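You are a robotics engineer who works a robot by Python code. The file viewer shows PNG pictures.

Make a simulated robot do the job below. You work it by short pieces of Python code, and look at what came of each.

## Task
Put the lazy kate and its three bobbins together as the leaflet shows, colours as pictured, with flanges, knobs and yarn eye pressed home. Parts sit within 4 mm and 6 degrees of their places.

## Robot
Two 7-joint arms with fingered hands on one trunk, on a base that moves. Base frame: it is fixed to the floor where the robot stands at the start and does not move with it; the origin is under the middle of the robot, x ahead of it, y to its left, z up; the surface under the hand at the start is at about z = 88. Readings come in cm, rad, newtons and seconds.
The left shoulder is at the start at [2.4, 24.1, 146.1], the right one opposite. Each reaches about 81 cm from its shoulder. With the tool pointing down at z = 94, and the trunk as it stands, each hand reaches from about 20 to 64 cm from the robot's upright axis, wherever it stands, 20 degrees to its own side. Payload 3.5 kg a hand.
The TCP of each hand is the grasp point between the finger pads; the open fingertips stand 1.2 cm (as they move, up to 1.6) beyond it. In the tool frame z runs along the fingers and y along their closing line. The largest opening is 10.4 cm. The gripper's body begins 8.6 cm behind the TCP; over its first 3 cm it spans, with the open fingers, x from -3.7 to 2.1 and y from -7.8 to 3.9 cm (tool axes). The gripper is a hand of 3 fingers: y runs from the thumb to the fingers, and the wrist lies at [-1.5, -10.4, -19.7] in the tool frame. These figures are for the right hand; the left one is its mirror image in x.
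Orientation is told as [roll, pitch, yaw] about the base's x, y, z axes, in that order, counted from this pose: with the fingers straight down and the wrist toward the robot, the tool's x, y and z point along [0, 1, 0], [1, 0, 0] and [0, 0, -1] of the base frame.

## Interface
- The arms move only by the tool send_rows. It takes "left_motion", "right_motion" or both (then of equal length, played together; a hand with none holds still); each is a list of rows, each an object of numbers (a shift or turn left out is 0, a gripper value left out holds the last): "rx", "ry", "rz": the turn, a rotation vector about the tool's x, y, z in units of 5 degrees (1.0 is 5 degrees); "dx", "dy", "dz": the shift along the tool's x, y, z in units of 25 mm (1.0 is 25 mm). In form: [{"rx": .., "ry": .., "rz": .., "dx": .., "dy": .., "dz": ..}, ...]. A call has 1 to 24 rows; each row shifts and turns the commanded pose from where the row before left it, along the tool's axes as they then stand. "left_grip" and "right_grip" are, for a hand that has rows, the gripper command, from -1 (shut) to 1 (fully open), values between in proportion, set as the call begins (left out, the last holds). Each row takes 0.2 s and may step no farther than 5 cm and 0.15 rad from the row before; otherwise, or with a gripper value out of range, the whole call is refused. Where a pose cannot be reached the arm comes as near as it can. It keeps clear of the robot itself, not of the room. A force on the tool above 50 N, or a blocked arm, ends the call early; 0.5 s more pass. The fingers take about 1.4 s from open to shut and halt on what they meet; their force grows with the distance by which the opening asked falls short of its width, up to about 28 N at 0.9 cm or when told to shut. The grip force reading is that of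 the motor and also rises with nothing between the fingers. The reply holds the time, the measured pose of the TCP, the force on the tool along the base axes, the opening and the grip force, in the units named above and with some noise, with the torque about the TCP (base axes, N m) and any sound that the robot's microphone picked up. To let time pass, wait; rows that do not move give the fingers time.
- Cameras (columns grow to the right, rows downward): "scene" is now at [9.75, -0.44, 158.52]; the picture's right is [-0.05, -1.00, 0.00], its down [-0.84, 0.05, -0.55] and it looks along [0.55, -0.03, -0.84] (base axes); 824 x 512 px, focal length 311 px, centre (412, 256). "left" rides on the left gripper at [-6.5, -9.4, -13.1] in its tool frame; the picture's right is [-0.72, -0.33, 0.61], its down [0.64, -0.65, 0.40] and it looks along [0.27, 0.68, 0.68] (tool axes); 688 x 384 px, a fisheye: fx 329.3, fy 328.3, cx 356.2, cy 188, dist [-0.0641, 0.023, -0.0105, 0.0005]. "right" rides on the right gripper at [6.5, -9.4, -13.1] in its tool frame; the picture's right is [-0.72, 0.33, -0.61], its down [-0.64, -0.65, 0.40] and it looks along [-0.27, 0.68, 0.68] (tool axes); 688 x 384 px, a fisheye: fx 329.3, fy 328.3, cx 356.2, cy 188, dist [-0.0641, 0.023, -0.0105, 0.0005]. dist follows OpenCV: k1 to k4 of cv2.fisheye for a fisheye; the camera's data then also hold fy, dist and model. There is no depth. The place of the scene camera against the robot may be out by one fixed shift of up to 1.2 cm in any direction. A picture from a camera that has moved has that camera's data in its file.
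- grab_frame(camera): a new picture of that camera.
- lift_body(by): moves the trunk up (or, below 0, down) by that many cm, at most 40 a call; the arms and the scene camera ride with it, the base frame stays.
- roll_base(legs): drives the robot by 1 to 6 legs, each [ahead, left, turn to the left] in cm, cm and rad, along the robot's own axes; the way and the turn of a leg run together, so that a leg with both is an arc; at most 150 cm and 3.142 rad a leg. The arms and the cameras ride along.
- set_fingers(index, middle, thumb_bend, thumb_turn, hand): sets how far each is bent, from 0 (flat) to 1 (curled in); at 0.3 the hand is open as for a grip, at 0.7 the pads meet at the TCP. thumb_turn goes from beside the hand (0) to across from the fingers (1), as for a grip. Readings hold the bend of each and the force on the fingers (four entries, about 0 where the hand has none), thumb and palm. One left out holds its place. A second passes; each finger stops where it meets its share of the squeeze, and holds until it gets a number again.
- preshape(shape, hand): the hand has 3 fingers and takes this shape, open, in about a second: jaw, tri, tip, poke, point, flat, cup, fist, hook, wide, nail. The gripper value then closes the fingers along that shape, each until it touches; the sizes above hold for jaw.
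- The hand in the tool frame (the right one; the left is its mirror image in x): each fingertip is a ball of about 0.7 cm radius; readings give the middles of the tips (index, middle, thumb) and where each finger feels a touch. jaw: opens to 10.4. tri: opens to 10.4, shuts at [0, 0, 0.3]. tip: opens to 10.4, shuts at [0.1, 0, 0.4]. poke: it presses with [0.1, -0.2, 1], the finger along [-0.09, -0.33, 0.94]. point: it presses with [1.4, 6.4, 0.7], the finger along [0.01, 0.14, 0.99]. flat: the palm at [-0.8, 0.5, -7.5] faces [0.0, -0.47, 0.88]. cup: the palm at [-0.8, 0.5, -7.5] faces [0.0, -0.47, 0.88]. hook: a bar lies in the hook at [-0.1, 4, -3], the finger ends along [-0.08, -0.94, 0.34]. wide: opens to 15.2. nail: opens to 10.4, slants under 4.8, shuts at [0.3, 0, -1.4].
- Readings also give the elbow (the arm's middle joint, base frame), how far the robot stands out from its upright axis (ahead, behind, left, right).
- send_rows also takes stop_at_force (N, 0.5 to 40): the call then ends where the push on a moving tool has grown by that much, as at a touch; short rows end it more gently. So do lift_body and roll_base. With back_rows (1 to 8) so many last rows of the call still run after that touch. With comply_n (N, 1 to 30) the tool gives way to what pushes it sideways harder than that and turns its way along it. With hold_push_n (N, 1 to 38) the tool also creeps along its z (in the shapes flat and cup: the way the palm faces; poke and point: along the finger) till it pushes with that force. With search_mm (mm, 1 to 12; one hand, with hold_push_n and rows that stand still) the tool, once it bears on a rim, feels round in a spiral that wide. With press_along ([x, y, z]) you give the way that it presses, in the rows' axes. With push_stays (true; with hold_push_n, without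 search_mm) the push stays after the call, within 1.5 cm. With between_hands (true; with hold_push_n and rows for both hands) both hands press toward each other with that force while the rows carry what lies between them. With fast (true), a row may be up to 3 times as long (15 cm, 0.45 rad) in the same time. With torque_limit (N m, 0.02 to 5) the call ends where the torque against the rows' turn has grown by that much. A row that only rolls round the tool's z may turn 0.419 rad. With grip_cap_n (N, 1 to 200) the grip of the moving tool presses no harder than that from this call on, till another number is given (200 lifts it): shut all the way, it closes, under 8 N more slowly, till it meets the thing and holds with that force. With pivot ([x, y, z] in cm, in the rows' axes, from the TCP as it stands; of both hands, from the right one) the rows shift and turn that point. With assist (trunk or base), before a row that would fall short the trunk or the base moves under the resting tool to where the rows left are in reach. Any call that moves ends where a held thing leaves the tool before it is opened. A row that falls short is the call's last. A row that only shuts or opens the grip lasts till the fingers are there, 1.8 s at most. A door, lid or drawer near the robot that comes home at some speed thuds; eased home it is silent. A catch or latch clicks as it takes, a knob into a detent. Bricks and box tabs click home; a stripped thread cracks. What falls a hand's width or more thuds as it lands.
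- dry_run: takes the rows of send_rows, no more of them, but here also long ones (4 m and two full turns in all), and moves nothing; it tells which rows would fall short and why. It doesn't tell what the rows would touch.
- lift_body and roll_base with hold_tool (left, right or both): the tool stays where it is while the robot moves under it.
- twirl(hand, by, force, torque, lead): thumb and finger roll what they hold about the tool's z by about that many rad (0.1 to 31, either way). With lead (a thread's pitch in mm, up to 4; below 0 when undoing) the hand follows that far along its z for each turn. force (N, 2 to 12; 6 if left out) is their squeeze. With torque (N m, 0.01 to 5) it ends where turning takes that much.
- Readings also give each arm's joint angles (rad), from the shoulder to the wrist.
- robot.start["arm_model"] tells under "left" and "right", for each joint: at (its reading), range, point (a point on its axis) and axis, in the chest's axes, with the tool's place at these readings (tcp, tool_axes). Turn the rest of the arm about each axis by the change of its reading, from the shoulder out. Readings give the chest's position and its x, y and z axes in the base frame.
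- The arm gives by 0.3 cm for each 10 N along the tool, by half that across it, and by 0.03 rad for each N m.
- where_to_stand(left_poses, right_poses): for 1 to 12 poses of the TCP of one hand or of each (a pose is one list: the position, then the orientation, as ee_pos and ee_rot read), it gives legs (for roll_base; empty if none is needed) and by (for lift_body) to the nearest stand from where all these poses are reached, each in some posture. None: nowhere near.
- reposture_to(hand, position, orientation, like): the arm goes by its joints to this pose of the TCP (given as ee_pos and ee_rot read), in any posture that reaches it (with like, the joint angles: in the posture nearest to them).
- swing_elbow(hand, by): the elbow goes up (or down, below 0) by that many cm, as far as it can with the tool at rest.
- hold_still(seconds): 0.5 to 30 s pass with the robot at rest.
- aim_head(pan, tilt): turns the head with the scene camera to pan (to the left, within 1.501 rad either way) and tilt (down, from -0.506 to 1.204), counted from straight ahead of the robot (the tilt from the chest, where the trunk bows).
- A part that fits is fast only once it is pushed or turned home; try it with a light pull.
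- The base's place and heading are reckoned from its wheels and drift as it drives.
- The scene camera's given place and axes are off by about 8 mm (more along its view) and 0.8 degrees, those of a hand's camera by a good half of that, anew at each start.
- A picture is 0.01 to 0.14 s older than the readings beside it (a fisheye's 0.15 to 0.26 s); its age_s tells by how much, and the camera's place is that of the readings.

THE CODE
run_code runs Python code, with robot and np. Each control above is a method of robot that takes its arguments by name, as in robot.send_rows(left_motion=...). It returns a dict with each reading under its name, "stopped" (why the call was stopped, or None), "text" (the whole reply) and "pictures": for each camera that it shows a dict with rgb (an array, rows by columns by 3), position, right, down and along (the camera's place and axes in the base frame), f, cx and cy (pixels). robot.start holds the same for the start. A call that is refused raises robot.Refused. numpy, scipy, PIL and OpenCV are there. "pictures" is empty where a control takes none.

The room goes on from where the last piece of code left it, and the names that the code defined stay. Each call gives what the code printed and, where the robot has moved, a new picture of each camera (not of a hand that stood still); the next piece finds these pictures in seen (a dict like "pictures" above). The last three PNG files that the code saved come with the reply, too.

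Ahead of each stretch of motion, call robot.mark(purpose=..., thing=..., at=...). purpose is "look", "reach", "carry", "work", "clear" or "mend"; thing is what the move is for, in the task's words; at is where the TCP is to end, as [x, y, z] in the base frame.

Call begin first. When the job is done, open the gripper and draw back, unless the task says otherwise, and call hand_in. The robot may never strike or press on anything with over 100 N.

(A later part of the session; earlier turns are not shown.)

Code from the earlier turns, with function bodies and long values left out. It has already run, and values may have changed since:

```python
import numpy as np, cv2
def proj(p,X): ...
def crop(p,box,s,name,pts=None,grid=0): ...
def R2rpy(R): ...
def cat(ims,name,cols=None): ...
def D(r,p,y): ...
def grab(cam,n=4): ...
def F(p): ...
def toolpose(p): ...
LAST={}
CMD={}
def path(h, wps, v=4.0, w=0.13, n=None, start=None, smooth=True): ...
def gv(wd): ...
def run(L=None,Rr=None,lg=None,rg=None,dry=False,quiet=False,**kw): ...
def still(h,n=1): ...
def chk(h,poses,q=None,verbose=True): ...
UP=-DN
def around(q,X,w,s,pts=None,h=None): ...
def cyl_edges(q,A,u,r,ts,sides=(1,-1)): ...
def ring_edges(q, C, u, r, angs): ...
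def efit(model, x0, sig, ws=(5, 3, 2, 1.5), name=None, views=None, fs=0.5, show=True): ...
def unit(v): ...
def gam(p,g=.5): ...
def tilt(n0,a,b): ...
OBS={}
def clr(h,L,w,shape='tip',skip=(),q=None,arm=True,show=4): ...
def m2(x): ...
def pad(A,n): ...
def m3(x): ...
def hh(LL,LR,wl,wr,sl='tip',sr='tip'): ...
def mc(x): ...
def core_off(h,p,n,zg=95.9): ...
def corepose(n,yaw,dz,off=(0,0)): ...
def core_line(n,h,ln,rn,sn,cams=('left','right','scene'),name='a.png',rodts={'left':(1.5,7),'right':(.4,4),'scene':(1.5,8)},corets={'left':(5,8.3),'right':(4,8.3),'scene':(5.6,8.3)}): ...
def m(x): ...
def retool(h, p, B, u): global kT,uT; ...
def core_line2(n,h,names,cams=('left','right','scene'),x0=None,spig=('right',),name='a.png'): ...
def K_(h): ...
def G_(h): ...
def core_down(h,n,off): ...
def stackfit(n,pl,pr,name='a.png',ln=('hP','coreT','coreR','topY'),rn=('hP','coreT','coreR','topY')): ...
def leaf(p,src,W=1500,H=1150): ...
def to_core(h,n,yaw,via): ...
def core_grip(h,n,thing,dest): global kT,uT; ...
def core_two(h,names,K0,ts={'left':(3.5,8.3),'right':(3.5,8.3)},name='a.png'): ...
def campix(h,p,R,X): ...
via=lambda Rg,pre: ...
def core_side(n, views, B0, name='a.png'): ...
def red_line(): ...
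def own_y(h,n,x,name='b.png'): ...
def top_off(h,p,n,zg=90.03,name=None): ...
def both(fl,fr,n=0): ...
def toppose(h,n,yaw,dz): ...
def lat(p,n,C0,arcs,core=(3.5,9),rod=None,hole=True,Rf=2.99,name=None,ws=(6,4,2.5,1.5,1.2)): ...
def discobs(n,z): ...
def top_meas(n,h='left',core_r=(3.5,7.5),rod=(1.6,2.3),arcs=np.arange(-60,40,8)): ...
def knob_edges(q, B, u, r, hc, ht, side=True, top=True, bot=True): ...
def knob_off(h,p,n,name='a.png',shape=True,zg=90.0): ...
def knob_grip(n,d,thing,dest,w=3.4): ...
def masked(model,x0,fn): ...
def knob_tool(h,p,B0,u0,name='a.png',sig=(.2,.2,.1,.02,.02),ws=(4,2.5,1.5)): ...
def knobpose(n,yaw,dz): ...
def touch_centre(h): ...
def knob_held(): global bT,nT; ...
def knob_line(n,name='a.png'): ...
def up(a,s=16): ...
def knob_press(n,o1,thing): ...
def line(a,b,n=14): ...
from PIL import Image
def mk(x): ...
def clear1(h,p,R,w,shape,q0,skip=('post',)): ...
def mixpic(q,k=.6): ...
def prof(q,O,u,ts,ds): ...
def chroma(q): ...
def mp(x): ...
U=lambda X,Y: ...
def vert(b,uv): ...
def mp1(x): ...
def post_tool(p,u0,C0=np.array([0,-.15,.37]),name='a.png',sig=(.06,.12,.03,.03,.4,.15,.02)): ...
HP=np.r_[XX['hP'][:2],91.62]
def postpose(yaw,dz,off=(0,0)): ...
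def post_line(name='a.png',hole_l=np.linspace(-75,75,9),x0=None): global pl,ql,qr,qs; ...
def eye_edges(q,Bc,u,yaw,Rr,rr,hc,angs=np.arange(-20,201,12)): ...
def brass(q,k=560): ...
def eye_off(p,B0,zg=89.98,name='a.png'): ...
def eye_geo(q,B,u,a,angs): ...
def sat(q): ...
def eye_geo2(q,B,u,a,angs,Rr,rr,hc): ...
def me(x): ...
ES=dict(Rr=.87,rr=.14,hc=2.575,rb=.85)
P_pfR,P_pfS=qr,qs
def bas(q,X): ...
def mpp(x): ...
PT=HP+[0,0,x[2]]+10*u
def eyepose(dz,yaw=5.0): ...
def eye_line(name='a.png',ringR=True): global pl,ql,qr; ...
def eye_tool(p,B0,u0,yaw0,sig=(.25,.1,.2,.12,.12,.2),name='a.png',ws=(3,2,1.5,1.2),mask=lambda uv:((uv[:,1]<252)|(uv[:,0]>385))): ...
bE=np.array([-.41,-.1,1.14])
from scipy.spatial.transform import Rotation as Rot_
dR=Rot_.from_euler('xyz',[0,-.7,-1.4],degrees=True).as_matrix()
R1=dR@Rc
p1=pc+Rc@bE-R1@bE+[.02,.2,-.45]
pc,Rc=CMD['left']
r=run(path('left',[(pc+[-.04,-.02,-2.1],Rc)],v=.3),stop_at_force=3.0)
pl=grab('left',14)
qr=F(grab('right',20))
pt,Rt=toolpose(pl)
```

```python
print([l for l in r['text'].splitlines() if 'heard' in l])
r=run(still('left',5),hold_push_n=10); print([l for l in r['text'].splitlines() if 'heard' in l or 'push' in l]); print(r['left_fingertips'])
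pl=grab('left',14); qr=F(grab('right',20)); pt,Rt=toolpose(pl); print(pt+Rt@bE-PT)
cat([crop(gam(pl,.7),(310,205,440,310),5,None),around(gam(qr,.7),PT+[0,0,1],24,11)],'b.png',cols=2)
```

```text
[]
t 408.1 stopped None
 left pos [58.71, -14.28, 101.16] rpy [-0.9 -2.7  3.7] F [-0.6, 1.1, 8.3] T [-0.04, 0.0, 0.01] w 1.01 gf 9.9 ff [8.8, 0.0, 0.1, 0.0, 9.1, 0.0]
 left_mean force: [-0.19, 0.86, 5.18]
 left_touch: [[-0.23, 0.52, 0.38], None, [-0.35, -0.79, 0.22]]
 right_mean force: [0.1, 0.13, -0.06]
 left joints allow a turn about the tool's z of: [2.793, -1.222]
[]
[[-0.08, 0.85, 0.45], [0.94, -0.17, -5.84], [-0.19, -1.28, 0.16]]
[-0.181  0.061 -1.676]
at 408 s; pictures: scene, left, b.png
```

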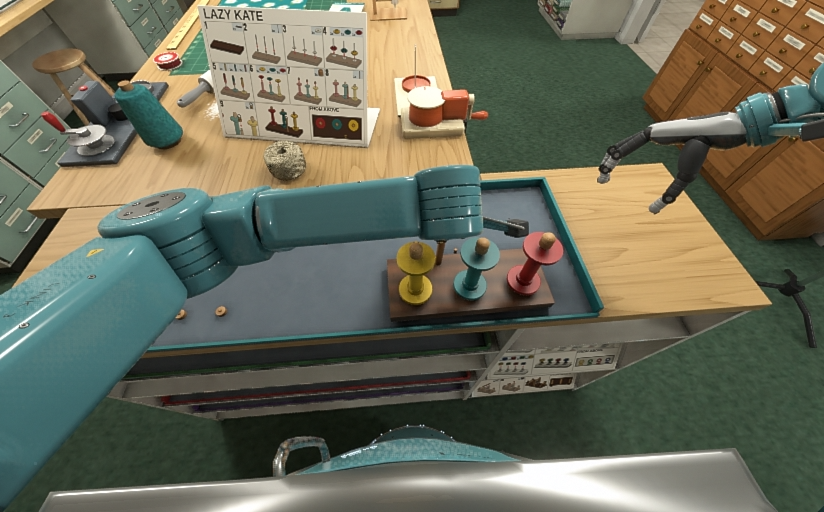

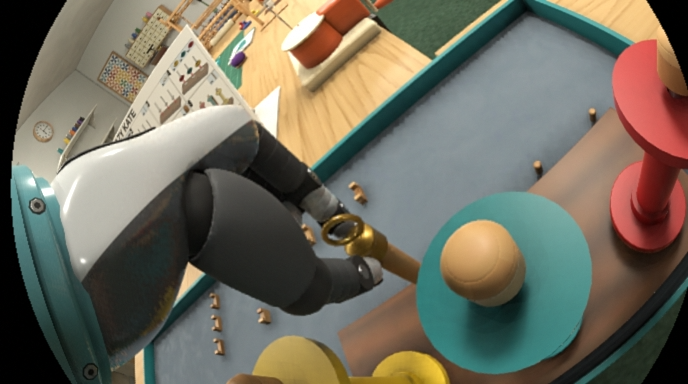

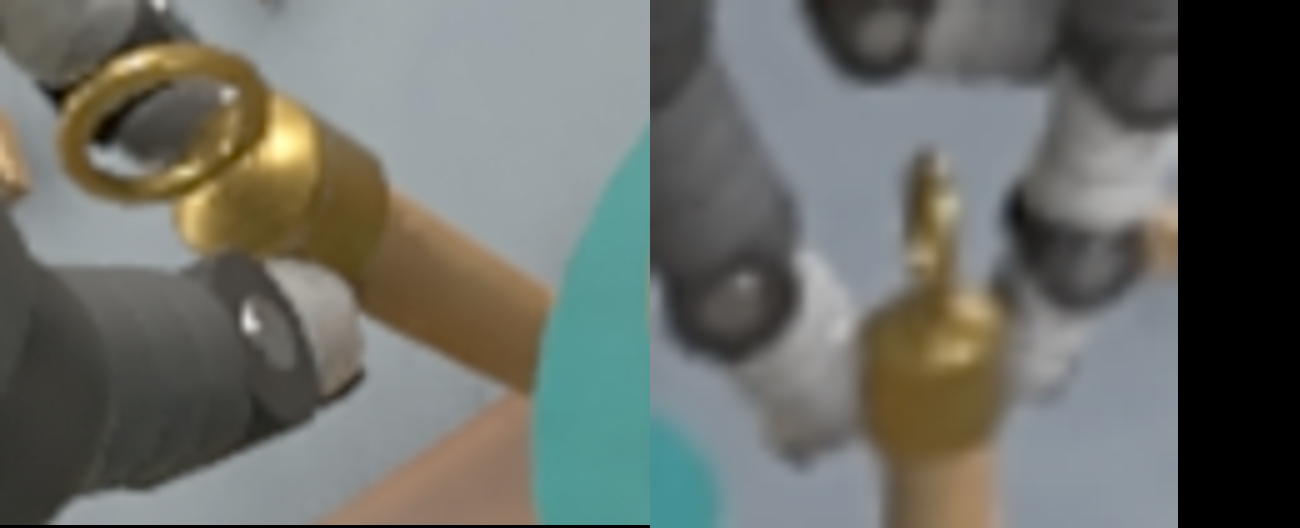

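```python
import linecache
ks=[k for k in linecache.cache if str(k).startswith('code')]; print(len(ks),ks[:3],ks[-3:])
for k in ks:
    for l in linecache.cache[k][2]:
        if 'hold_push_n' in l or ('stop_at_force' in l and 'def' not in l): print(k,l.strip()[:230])
print(r['text'])
```

```text
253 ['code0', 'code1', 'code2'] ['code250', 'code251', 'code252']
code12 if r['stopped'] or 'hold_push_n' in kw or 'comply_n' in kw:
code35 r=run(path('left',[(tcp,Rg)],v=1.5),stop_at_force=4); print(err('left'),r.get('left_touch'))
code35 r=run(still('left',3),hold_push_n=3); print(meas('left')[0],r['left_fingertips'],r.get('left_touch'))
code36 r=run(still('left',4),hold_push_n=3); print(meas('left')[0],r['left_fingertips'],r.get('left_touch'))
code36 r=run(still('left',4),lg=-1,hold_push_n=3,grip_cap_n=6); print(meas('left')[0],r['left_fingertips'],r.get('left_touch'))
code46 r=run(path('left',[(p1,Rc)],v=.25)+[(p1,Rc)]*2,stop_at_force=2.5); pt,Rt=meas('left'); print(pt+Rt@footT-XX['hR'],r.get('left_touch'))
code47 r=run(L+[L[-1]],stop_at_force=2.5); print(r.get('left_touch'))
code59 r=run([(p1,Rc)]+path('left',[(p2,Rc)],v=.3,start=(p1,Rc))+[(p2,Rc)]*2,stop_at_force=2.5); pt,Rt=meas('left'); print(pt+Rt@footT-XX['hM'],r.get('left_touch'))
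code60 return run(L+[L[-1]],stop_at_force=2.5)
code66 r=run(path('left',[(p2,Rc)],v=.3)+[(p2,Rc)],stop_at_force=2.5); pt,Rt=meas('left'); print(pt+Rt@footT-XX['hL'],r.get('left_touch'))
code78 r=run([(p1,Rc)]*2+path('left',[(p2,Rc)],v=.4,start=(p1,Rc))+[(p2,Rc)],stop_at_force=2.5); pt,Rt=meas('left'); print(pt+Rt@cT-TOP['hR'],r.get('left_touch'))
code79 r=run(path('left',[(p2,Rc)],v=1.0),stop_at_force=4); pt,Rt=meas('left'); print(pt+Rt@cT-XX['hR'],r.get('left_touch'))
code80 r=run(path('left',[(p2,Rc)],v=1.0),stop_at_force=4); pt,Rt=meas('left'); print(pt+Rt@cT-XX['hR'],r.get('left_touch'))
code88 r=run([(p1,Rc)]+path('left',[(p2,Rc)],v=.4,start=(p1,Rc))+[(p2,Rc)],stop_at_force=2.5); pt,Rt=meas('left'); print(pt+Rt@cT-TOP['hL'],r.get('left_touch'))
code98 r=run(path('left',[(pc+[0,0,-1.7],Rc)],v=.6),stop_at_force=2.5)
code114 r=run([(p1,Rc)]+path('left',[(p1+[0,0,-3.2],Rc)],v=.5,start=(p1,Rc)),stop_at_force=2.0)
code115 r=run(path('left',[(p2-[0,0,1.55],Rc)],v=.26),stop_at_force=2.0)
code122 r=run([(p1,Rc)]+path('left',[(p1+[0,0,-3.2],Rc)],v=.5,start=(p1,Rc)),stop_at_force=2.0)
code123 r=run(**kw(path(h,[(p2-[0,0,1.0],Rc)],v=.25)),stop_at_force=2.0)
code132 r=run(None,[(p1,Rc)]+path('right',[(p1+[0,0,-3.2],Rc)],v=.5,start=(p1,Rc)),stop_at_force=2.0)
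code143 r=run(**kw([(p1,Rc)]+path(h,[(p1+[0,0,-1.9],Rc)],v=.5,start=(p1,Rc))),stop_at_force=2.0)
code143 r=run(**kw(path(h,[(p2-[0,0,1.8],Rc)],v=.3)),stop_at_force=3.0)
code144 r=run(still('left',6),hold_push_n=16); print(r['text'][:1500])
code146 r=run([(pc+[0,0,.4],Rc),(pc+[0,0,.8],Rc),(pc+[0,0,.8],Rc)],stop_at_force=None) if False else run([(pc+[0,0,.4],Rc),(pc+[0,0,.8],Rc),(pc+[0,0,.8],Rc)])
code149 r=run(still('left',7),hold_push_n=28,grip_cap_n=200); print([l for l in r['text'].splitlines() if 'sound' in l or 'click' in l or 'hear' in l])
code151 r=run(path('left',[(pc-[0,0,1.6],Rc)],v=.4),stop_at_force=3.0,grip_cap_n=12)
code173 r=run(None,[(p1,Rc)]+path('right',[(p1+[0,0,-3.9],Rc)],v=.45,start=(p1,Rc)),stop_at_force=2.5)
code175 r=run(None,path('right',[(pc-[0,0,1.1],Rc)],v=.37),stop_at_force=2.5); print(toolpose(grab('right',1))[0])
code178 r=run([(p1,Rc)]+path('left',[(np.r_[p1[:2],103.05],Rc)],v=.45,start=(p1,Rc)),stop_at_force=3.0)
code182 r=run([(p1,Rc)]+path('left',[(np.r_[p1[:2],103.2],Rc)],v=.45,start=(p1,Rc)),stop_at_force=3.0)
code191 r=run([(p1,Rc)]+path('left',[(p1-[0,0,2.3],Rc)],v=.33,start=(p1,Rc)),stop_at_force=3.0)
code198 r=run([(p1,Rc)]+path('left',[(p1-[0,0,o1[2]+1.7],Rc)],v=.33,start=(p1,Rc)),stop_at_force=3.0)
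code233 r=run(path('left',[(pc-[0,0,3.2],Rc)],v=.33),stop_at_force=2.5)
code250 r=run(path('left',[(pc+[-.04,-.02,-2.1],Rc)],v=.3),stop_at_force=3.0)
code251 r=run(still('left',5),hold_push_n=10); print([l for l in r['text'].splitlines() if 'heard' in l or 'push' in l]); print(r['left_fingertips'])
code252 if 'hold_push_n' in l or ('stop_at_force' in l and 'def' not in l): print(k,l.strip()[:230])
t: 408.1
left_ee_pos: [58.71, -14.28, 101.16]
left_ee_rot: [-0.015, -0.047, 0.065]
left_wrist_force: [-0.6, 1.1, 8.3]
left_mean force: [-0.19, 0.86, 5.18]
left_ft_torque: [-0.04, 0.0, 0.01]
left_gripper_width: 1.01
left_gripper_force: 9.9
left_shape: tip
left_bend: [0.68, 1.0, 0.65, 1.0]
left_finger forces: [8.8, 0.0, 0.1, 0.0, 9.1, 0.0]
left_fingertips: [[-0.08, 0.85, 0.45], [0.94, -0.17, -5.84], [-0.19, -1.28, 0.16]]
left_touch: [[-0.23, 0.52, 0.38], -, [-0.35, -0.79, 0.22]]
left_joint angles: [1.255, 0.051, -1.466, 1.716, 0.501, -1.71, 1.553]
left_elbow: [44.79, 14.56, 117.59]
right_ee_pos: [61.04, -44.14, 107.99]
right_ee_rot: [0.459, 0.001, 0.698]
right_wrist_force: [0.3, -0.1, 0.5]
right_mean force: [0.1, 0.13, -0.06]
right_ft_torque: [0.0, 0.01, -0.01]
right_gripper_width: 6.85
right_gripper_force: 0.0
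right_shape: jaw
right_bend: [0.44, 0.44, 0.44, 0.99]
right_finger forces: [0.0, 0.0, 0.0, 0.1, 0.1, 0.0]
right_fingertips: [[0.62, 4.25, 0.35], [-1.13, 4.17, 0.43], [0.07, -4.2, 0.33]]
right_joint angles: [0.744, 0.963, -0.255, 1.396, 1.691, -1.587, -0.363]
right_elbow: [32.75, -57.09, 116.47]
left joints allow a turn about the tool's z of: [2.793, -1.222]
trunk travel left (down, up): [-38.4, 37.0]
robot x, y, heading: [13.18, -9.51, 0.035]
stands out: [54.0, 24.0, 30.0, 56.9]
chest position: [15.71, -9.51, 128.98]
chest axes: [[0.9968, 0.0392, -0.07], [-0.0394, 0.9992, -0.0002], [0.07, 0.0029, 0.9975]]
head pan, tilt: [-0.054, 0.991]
at 408 s; pictures: none, as the robot has not moved
```

```python
import cv2
def regshift(pa,pb,box):
    A=cv2.cvtColor(pa['rgb'],cv2.COLOR_RGB2GRAY).astype('float32')[box[1]:box[3],box[0]:box[2]]; B=cv2.cvtColor(pb['rgb'],cv2.COLOR_RGB2GRAY).astype('float32')[box[1]:box[3],box[0]:box[2]]
    M=np.eye(2,3,dtype='float32'); _,M=cv2.findTransformECC(A,B,M,cv2.MOTION_TRANSLATION,(3,100,1e-5)); return M[:,2]
qn=F(grab('right',30)); sh=regshift(P_pfR,qn,(135,130,285,300)); print(sh,proj(P_pfR,PT))
def zoomwin(p,c,w,h,s):
    X,Y=np.meshgrid(c[0]+(np.arange(2*w*s)+.5)/s-w,c[1]+(np.arange(2*h*s)+.5)/s-h)
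    I=cv2.remap(p['rgb'],X.astype('float32'),Y.astype('float32'),cv2.INTER_CUBIC); return I
c=proj(P_pfR,PT)
A=zoomwin(gam(P_pfR,.8),c,14,26,16); B=zoomwin(gam(qn,.8),c+sh,14,26,16)
I=np.hstack([A,B]).copy()
for y in range(0,I.shape[0],32): I[y,::6]=(255,0,255)
Image.fromarray(I).save('a.png'); print('px per cm',np.linalg.norm(proj(qn,PT)-proj(qn,PT+UP)), qn['position'])
```

```text
[0.312 0.014] [205.933  83.079]
px per cm 6.795347437780345 [ 53.963 -50.336 123.295]
at 408 s; pictures: a.png
```

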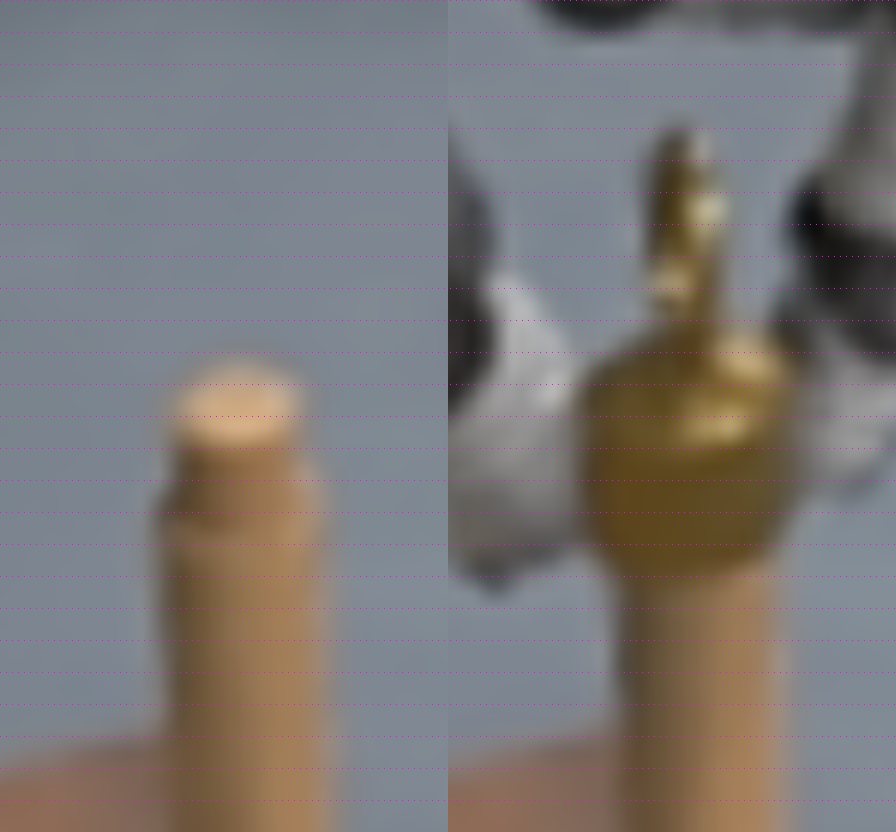

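```python
pl=grab('left',16)
Bn,un,an=eye_tool(pl,np.array([-.6,-.1,.62]),unit(np.array([-.03,.04,-1.])),-0.03,mask=lambda uv:uv[:,1]<250)
Bn,un,an=eye_tool(pl,Bn,un,np.arctan2(an[1],an[0]),mask=lambda uv:uv[:,1]<250)
pt,Rt=toolpose(pl); print('eye foot',pt+Rt@Bn,'u',Rt@un,'yaw',np.degrees(np.arctan2(-(Rt@an)[0],(Rt@an)[1])),'tcp',pt,CMD['left'][0],R2rpy(CMD['left'][1])*57.3)
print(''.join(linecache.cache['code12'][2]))
```

```text
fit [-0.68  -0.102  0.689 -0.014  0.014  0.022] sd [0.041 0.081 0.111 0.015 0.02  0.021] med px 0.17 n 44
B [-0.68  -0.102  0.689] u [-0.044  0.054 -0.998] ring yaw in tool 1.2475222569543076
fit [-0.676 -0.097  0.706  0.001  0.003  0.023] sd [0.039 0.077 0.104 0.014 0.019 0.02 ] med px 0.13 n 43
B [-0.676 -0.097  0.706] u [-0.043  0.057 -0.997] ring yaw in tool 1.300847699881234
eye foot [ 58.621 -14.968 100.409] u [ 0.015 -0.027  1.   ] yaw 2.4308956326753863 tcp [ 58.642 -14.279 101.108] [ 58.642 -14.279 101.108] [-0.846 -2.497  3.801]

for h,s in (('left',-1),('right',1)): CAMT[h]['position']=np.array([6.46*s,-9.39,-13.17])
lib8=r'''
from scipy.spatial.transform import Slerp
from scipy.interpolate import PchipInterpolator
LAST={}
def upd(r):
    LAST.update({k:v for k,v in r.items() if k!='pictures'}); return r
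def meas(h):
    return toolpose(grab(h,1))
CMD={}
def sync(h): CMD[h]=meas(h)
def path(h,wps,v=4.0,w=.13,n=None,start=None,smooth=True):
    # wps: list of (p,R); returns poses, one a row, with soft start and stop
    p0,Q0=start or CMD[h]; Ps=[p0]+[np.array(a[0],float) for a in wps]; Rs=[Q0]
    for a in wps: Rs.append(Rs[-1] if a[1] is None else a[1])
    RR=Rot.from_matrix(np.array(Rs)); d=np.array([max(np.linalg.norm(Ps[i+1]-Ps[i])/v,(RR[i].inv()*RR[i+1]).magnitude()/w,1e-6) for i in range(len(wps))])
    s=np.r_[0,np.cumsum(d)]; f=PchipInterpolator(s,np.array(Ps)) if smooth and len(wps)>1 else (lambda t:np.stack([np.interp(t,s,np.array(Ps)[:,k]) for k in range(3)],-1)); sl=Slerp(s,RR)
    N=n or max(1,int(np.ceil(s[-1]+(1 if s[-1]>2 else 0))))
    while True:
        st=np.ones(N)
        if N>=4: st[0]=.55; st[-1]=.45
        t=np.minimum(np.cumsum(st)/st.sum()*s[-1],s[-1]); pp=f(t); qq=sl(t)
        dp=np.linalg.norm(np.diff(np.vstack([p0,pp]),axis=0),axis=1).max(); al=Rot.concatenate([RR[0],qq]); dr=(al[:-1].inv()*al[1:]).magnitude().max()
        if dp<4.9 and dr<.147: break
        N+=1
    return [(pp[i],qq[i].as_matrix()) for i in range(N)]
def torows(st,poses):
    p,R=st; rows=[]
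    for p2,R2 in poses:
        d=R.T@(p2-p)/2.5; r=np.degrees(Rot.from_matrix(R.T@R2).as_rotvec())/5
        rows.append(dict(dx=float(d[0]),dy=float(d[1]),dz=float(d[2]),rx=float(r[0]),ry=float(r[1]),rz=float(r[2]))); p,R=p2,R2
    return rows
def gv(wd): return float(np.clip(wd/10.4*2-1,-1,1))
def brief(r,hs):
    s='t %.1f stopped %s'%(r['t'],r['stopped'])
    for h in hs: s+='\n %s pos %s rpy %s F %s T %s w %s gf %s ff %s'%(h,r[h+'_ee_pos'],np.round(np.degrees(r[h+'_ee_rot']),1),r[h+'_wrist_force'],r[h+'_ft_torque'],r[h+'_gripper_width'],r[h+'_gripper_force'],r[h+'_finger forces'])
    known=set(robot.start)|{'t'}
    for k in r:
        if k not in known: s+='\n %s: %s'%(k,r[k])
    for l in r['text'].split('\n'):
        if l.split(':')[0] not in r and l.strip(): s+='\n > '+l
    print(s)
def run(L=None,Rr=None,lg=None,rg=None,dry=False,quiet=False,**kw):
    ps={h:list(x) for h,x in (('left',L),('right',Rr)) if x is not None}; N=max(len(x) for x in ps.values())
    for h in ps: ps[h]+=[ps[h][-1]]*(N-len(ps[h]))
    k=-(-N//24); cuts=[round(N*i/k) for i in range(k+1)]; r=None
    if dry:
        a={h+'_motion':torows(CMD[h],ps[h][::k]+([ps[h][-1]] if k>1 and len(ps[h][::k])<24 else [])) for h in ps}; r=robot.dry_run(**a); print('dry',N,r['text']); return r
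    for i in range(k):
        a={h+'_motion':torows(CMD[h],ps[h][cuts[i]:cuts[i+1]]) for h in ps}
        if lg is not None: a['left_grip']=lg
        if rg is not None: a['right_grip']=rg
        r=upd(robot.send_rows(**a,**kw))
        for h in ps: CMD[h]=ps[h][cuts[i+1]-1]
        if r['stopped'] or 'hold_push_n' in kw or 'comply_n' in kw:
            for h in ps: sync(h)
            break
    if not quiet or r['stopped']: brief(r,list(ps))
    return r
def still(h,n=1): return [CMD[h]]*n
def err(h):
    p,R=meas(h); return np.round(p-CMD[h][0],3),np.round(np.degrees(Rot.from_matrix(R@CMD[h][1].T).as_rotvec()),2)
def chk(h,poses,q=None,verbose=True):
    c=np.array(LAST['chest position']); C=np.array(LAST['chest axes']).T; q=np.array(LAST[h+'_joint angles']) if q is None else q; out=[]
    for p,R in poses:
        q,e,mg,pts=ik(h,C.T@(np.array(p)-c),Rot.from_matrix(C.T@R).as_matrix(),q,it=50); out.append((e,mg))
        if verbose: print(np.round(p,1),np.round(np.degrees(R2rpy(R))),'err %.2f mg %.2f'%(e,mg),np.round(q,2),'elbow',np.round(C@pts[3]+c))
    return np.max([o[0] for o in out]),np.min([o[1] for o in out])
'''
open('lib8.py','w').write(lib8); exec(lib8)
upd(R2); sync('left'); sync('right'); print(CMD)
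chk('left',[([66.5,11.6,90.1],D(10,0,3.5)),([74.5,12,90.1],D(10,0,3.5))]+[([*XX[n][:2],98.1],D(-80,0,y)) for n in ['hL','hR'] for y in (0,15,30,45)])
at 408 s; pictures: a.png, b.png
```

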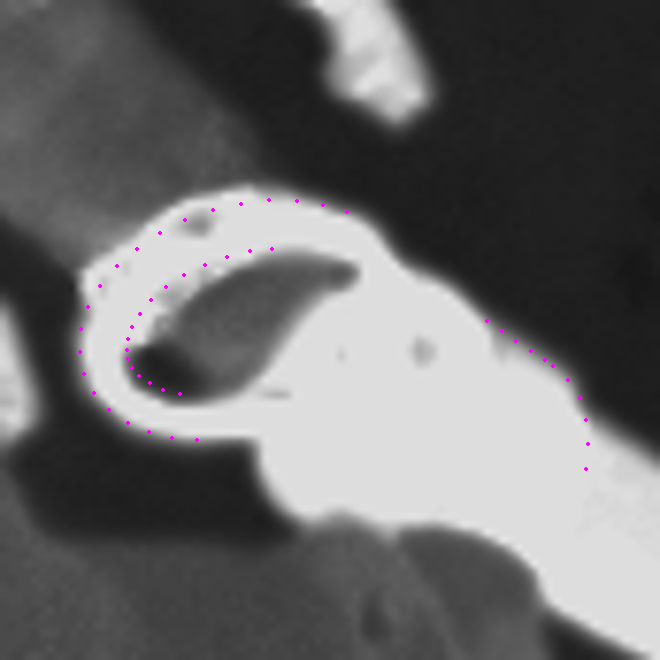

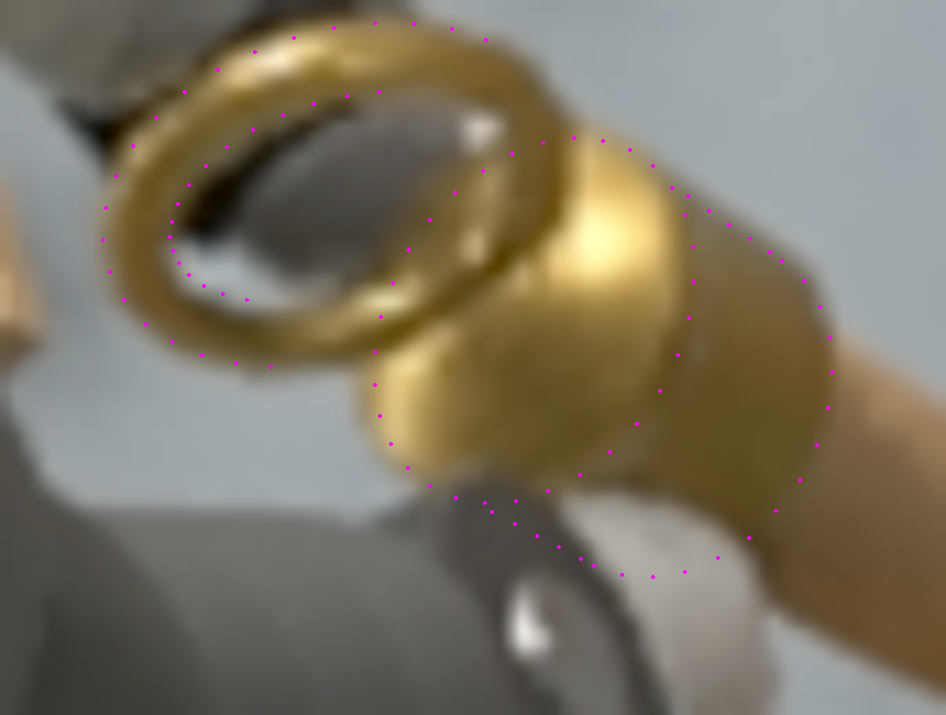

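```python
pc,Rc=CMD['left']; EF=np.array([58.66,-14.92,100.5]); uF=unit(np.array([.005,-.025,1]))
R1=D(0,-1,3.8); PB=np.array([-.05,-.2,.38])
tgt=EF+2.35*uF-R1@PB; print(tgt,tgt-pc)
robot.mark(purpose='work',thing='yarn eye',at=list(tgt-[0,0,.3]))
p2=tgt+[0,0,.4]
L=[(pc+[0,0,.2],Rc),(pc+[0,0,.4],Rc)]+path('left',[(p2,R1)],v=.9,start=(pc+[0,0,.4],Rc))
r=run(L+[L[-1]]*3,lg=gv(2.7),quiet=True); print(r['stopped'],r['left_ee_pos'],r['left_wrist_force'],r.get('left_touch'),r['left_fingertips'],[l for l in r['text'].splitlines() if 'heard' in l])
pl=grab('left',16); pt,Rt=toolpose(pl)
Bn,un,an=eye_tool(pl,Rt.T@(EF-pt),Rt.T@uF,0.02,mask=lambda uv:uv[:,1]<255,ws=(5,3,2,1.2),name=None)
qr=F(grab('right',20)); cat([crop(gam(pl,.7),(310,205,440,310),5,None),around(gam(qr,.7),PT+[0,0,1],24,11)],'a.png',cols=2)
print('eye foot',pt+Rt@Bn,Rt@un,pt)
```

```text
[ 58.861 -14.916 103.233] [ 0.22  -0.637  2.125]
None [59.05, -14.96, 103.35] [-1.0, -0.2, 0.3] None [[-0.04, 2.11, 0.41], [0.87, -0.27, -4.77], [-0.02, -2.14, 0.34]] ['heard: snap']
fit [ 0.263 -0.354  2.829  0.047  0.03  -0.026] sd [0.067 0.098 0.173 0.042 0.045 0.09 ] med px 0.11 n 30
B [ 0.263 -0.354  2.829] u [ 0.028  0.051 -0.998] ring yaw in tool -1.482782819934619
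eye foot [ 58.63  -14.64  100.477] [0.031 0.024 0.999] [ 58.951 -14.9   103.311]
at 410 s; pictures: scene, left, b.png, a.png
```

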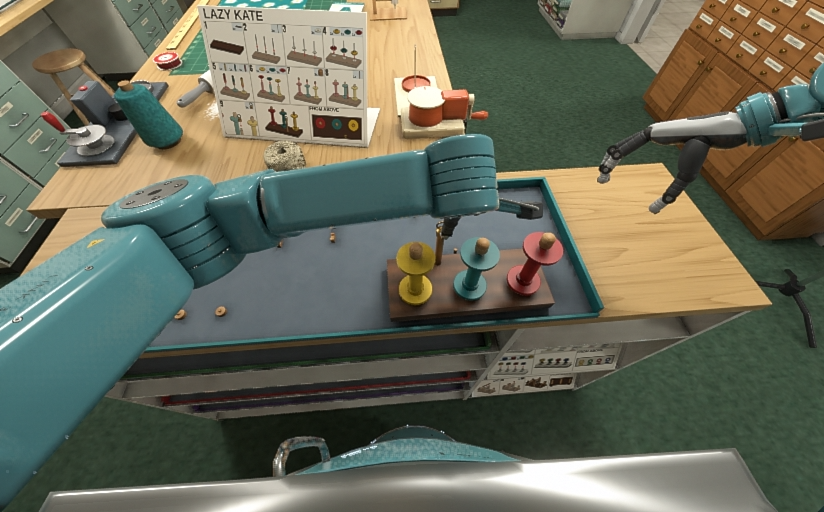

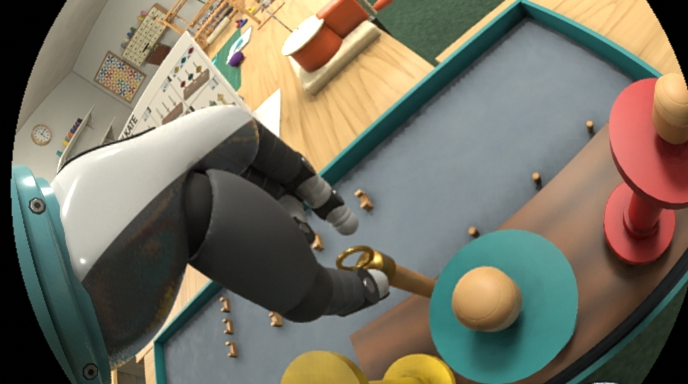

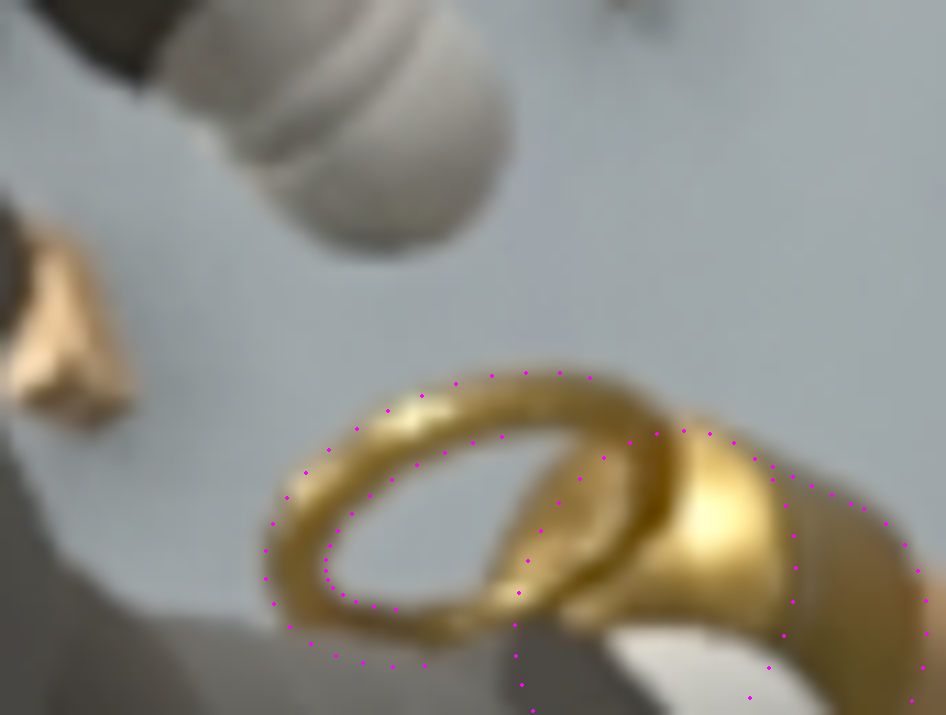

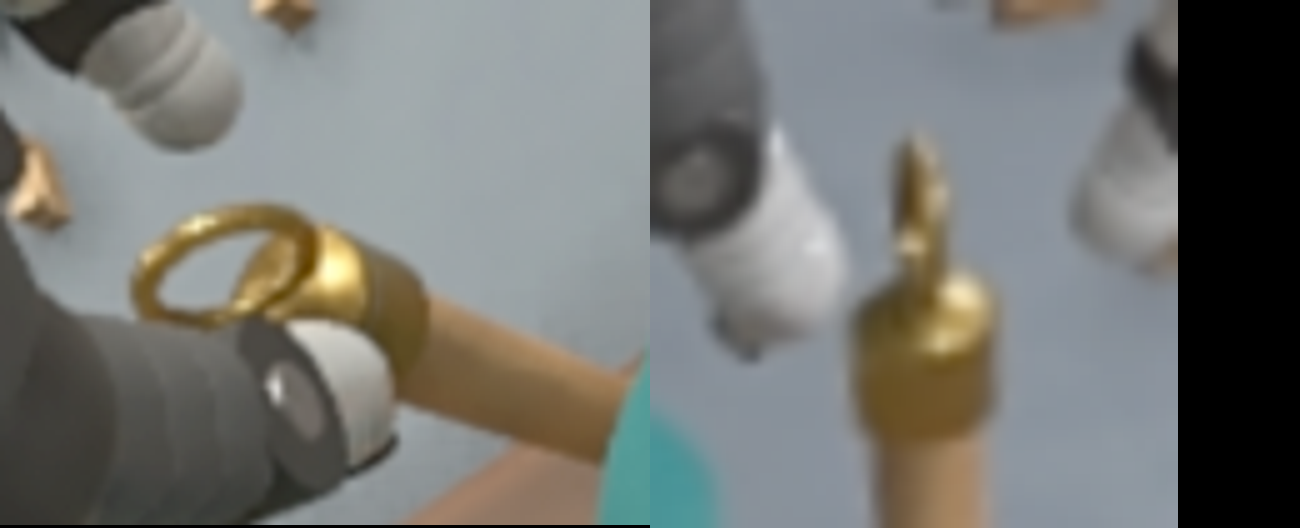

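```python
pc,Rc=CMD['left']; p1=pc+[-.1,.1,4.2]
robot.mark(purpose='clear',thing='yarn eye',at=[52,24,114])
L=path('left',[(p1,Rc)],v=1.6); r=run(L+[L[-1]]*2,quiet=True); print(r['stopped'],r['left_ee_pos'],r.get('left_touch'))
pl=grab('left',20); ql=F(pl); qr=F(grab('right',30)); P_fin1=pl
cat([around(gam(ql,.7),PT+[0,0,.5],35,9),around(gam(qr,.7),PT+[0,0,1],24,13)],'b.png',cols=2)
bl,br=brass(ql),brass(qr); BR=bas(qr,PT); BL=bas(ql,PT)
def mf(x):
    u=tilt(UP,x[0],x[1]); B=HP+[0,0,x[2]]+9*u; a=np.array([-np.sin(x[3]),np.cos(x[3]),0]); dl=x[4]*BL[0]+x[5]*BL[1]; dr=x[6]*BR[0]+x[7]*BR[1]
    o,_,T1=eye_geo2(ql,B+dl,u,a,np.arange(-30,171,10),ES['Rr'],ES['rr'],ES['hc']); _,i,T2=eye_geo2(ql,B+dl,u,a,np.r_[-20,-10,0,10,70,80,90,100,110],ES['Rr'],ES['rr'],ES['hc'])
    return [(bl,np.vstack([o,i]),np.vstack([T1,T2])),(bl,*cyl_edges(bl,B+dl,u,ES['rb'],np.linspace(.1,.8,5))),(ql,*ring_edges(ql,B+dl+1.2*u,u,.88,np.linspace(-60,60,7))),(bl,*cyl_edges(bl,B+dl,-u,.7,np.linspace(.8,2.5,4))),
            (br,*cyl_edges(br,B+dr,u,ES['rb']+x[8],np.linspace(.1,1.0,5))),(br,*cyl_edges(br,B+dr,-u,.7+x[8],np.linspace(.6,2.5,6)))]
x=efit(mf,np.array([-.008,-.005,0,.07,0,0,.15,.14,-.06]),[.012,.012,.08,.2,.3,.3,.08,.08,.04],ws=(5,3,2,1.2),name='a.png'); print('ring yaw',np.degrees(x[3]))
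```

```text
None [58.85, -14.84, 107.58] None
fit [-0.008 -0.006 -0.047  0.065 -0.035  0.098  0.216  0.14  -0.06 ] sd [0.007 0.009 0.117 0.022 0.063 0.111 0.061 0.08  0.016] med px 0.20 n 79
ring yaw 3.7021098128002334
at 411 s; pictures: scene, left, b.png, a.png
```

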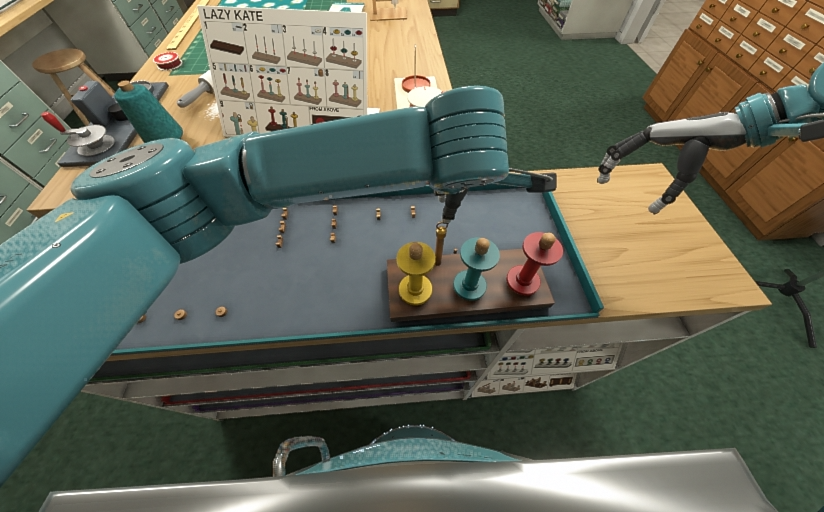

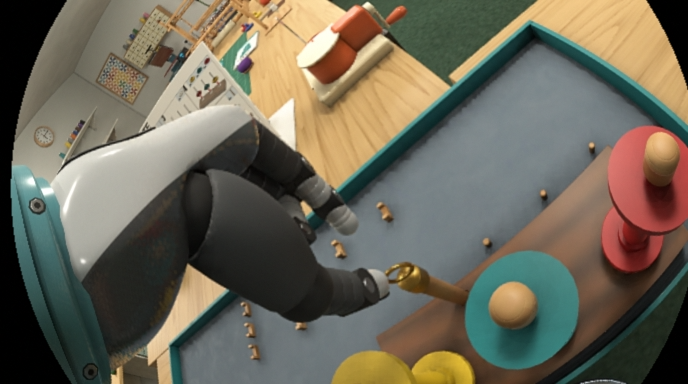

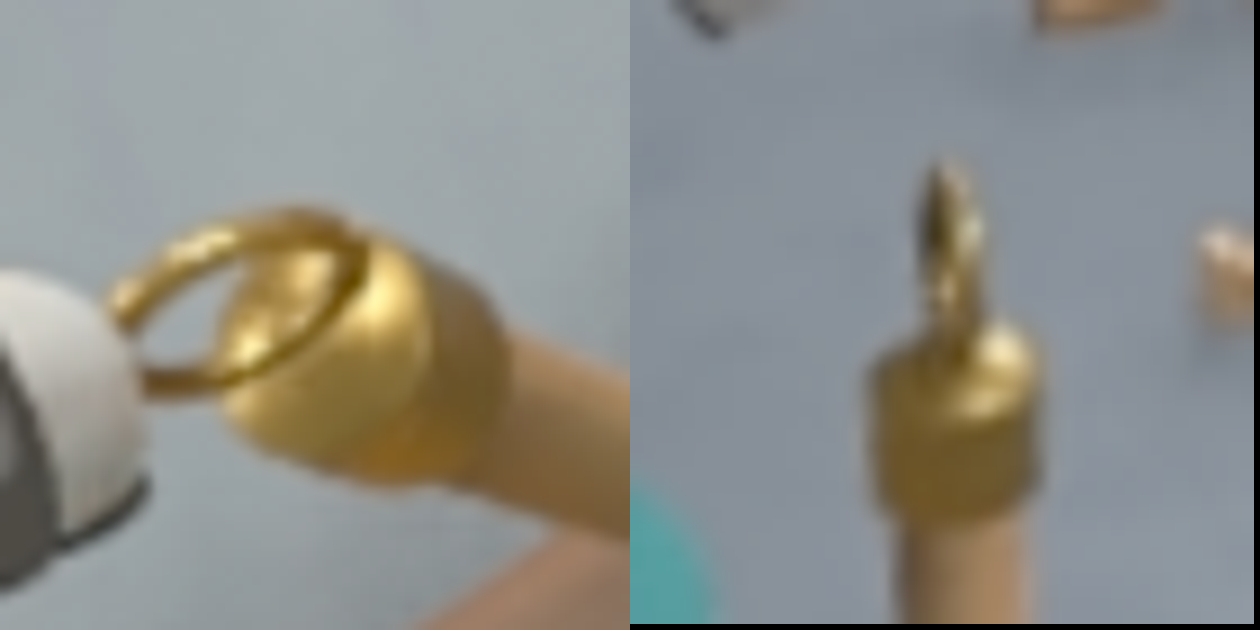

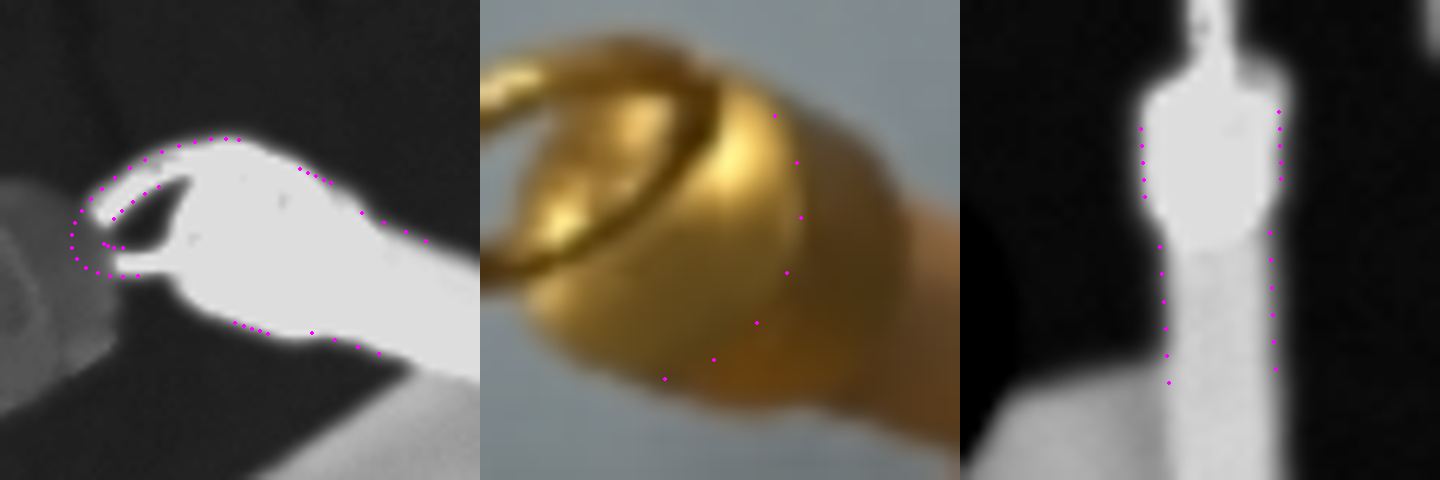

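```python
pc,Rc=CMD['left']
W=[(pc+[.3,2,3.0],Rc),(np.array([58,5,112.5]),D(-10,0,-8)),(np.array([56,22,110.]),D(-24,0,-28))]
L=path('left',W,v=4.0); OBS['post']=(HP.copy(),HP+[0,0,11.7],1.0)
clr('left',L,10.4,'tip',show=4); print(chk('left',L,verbose=False))
sync_r=CMD['right']
r=run(L+[L[-1]]*3,[sync_r],lg=1,rg=1,quiet=True); print(r['stopped'],r['left_ee_pos'],r['right_ee_pos'],r['left_gripper_width'],r['right_gripper_width'],r.get('left_touch'),r.get('right_touch'))
pl,pr,ps=grab('left',24),grab('right',24),grab('scene',24); ql,qr,qs=F(pl),F(pr),F(ps); C=np.array([54,-20,97.])
around(gam(qs,.8),C,95,6,h=60).save('a.png'); around(gam(qr,.8),C+[0,-3,0],90,4,h=125).save('b.png'); around(gam(ql,.8),C+[0,6,0],95,5).save('c.png')
```

```text
left 11 [((3.4, 'thb2', 1), 'kL'), ((4.3, 'thb2', 1), 'rodhL'), ((5.0, 'thb2', 0), 'thL3'), ((5.0, 'thb2', 0), 'thL4')]
(np.float64(5.0205112784134585e-14), np.float64(0.33040197566736085))
None [56.22, 22.01, 110.01] [61.08, -44.15, 107.99] 9.67 9.8 None None
at 457 s; pictures: scene, right, left, a.png, b.png, c.png
```

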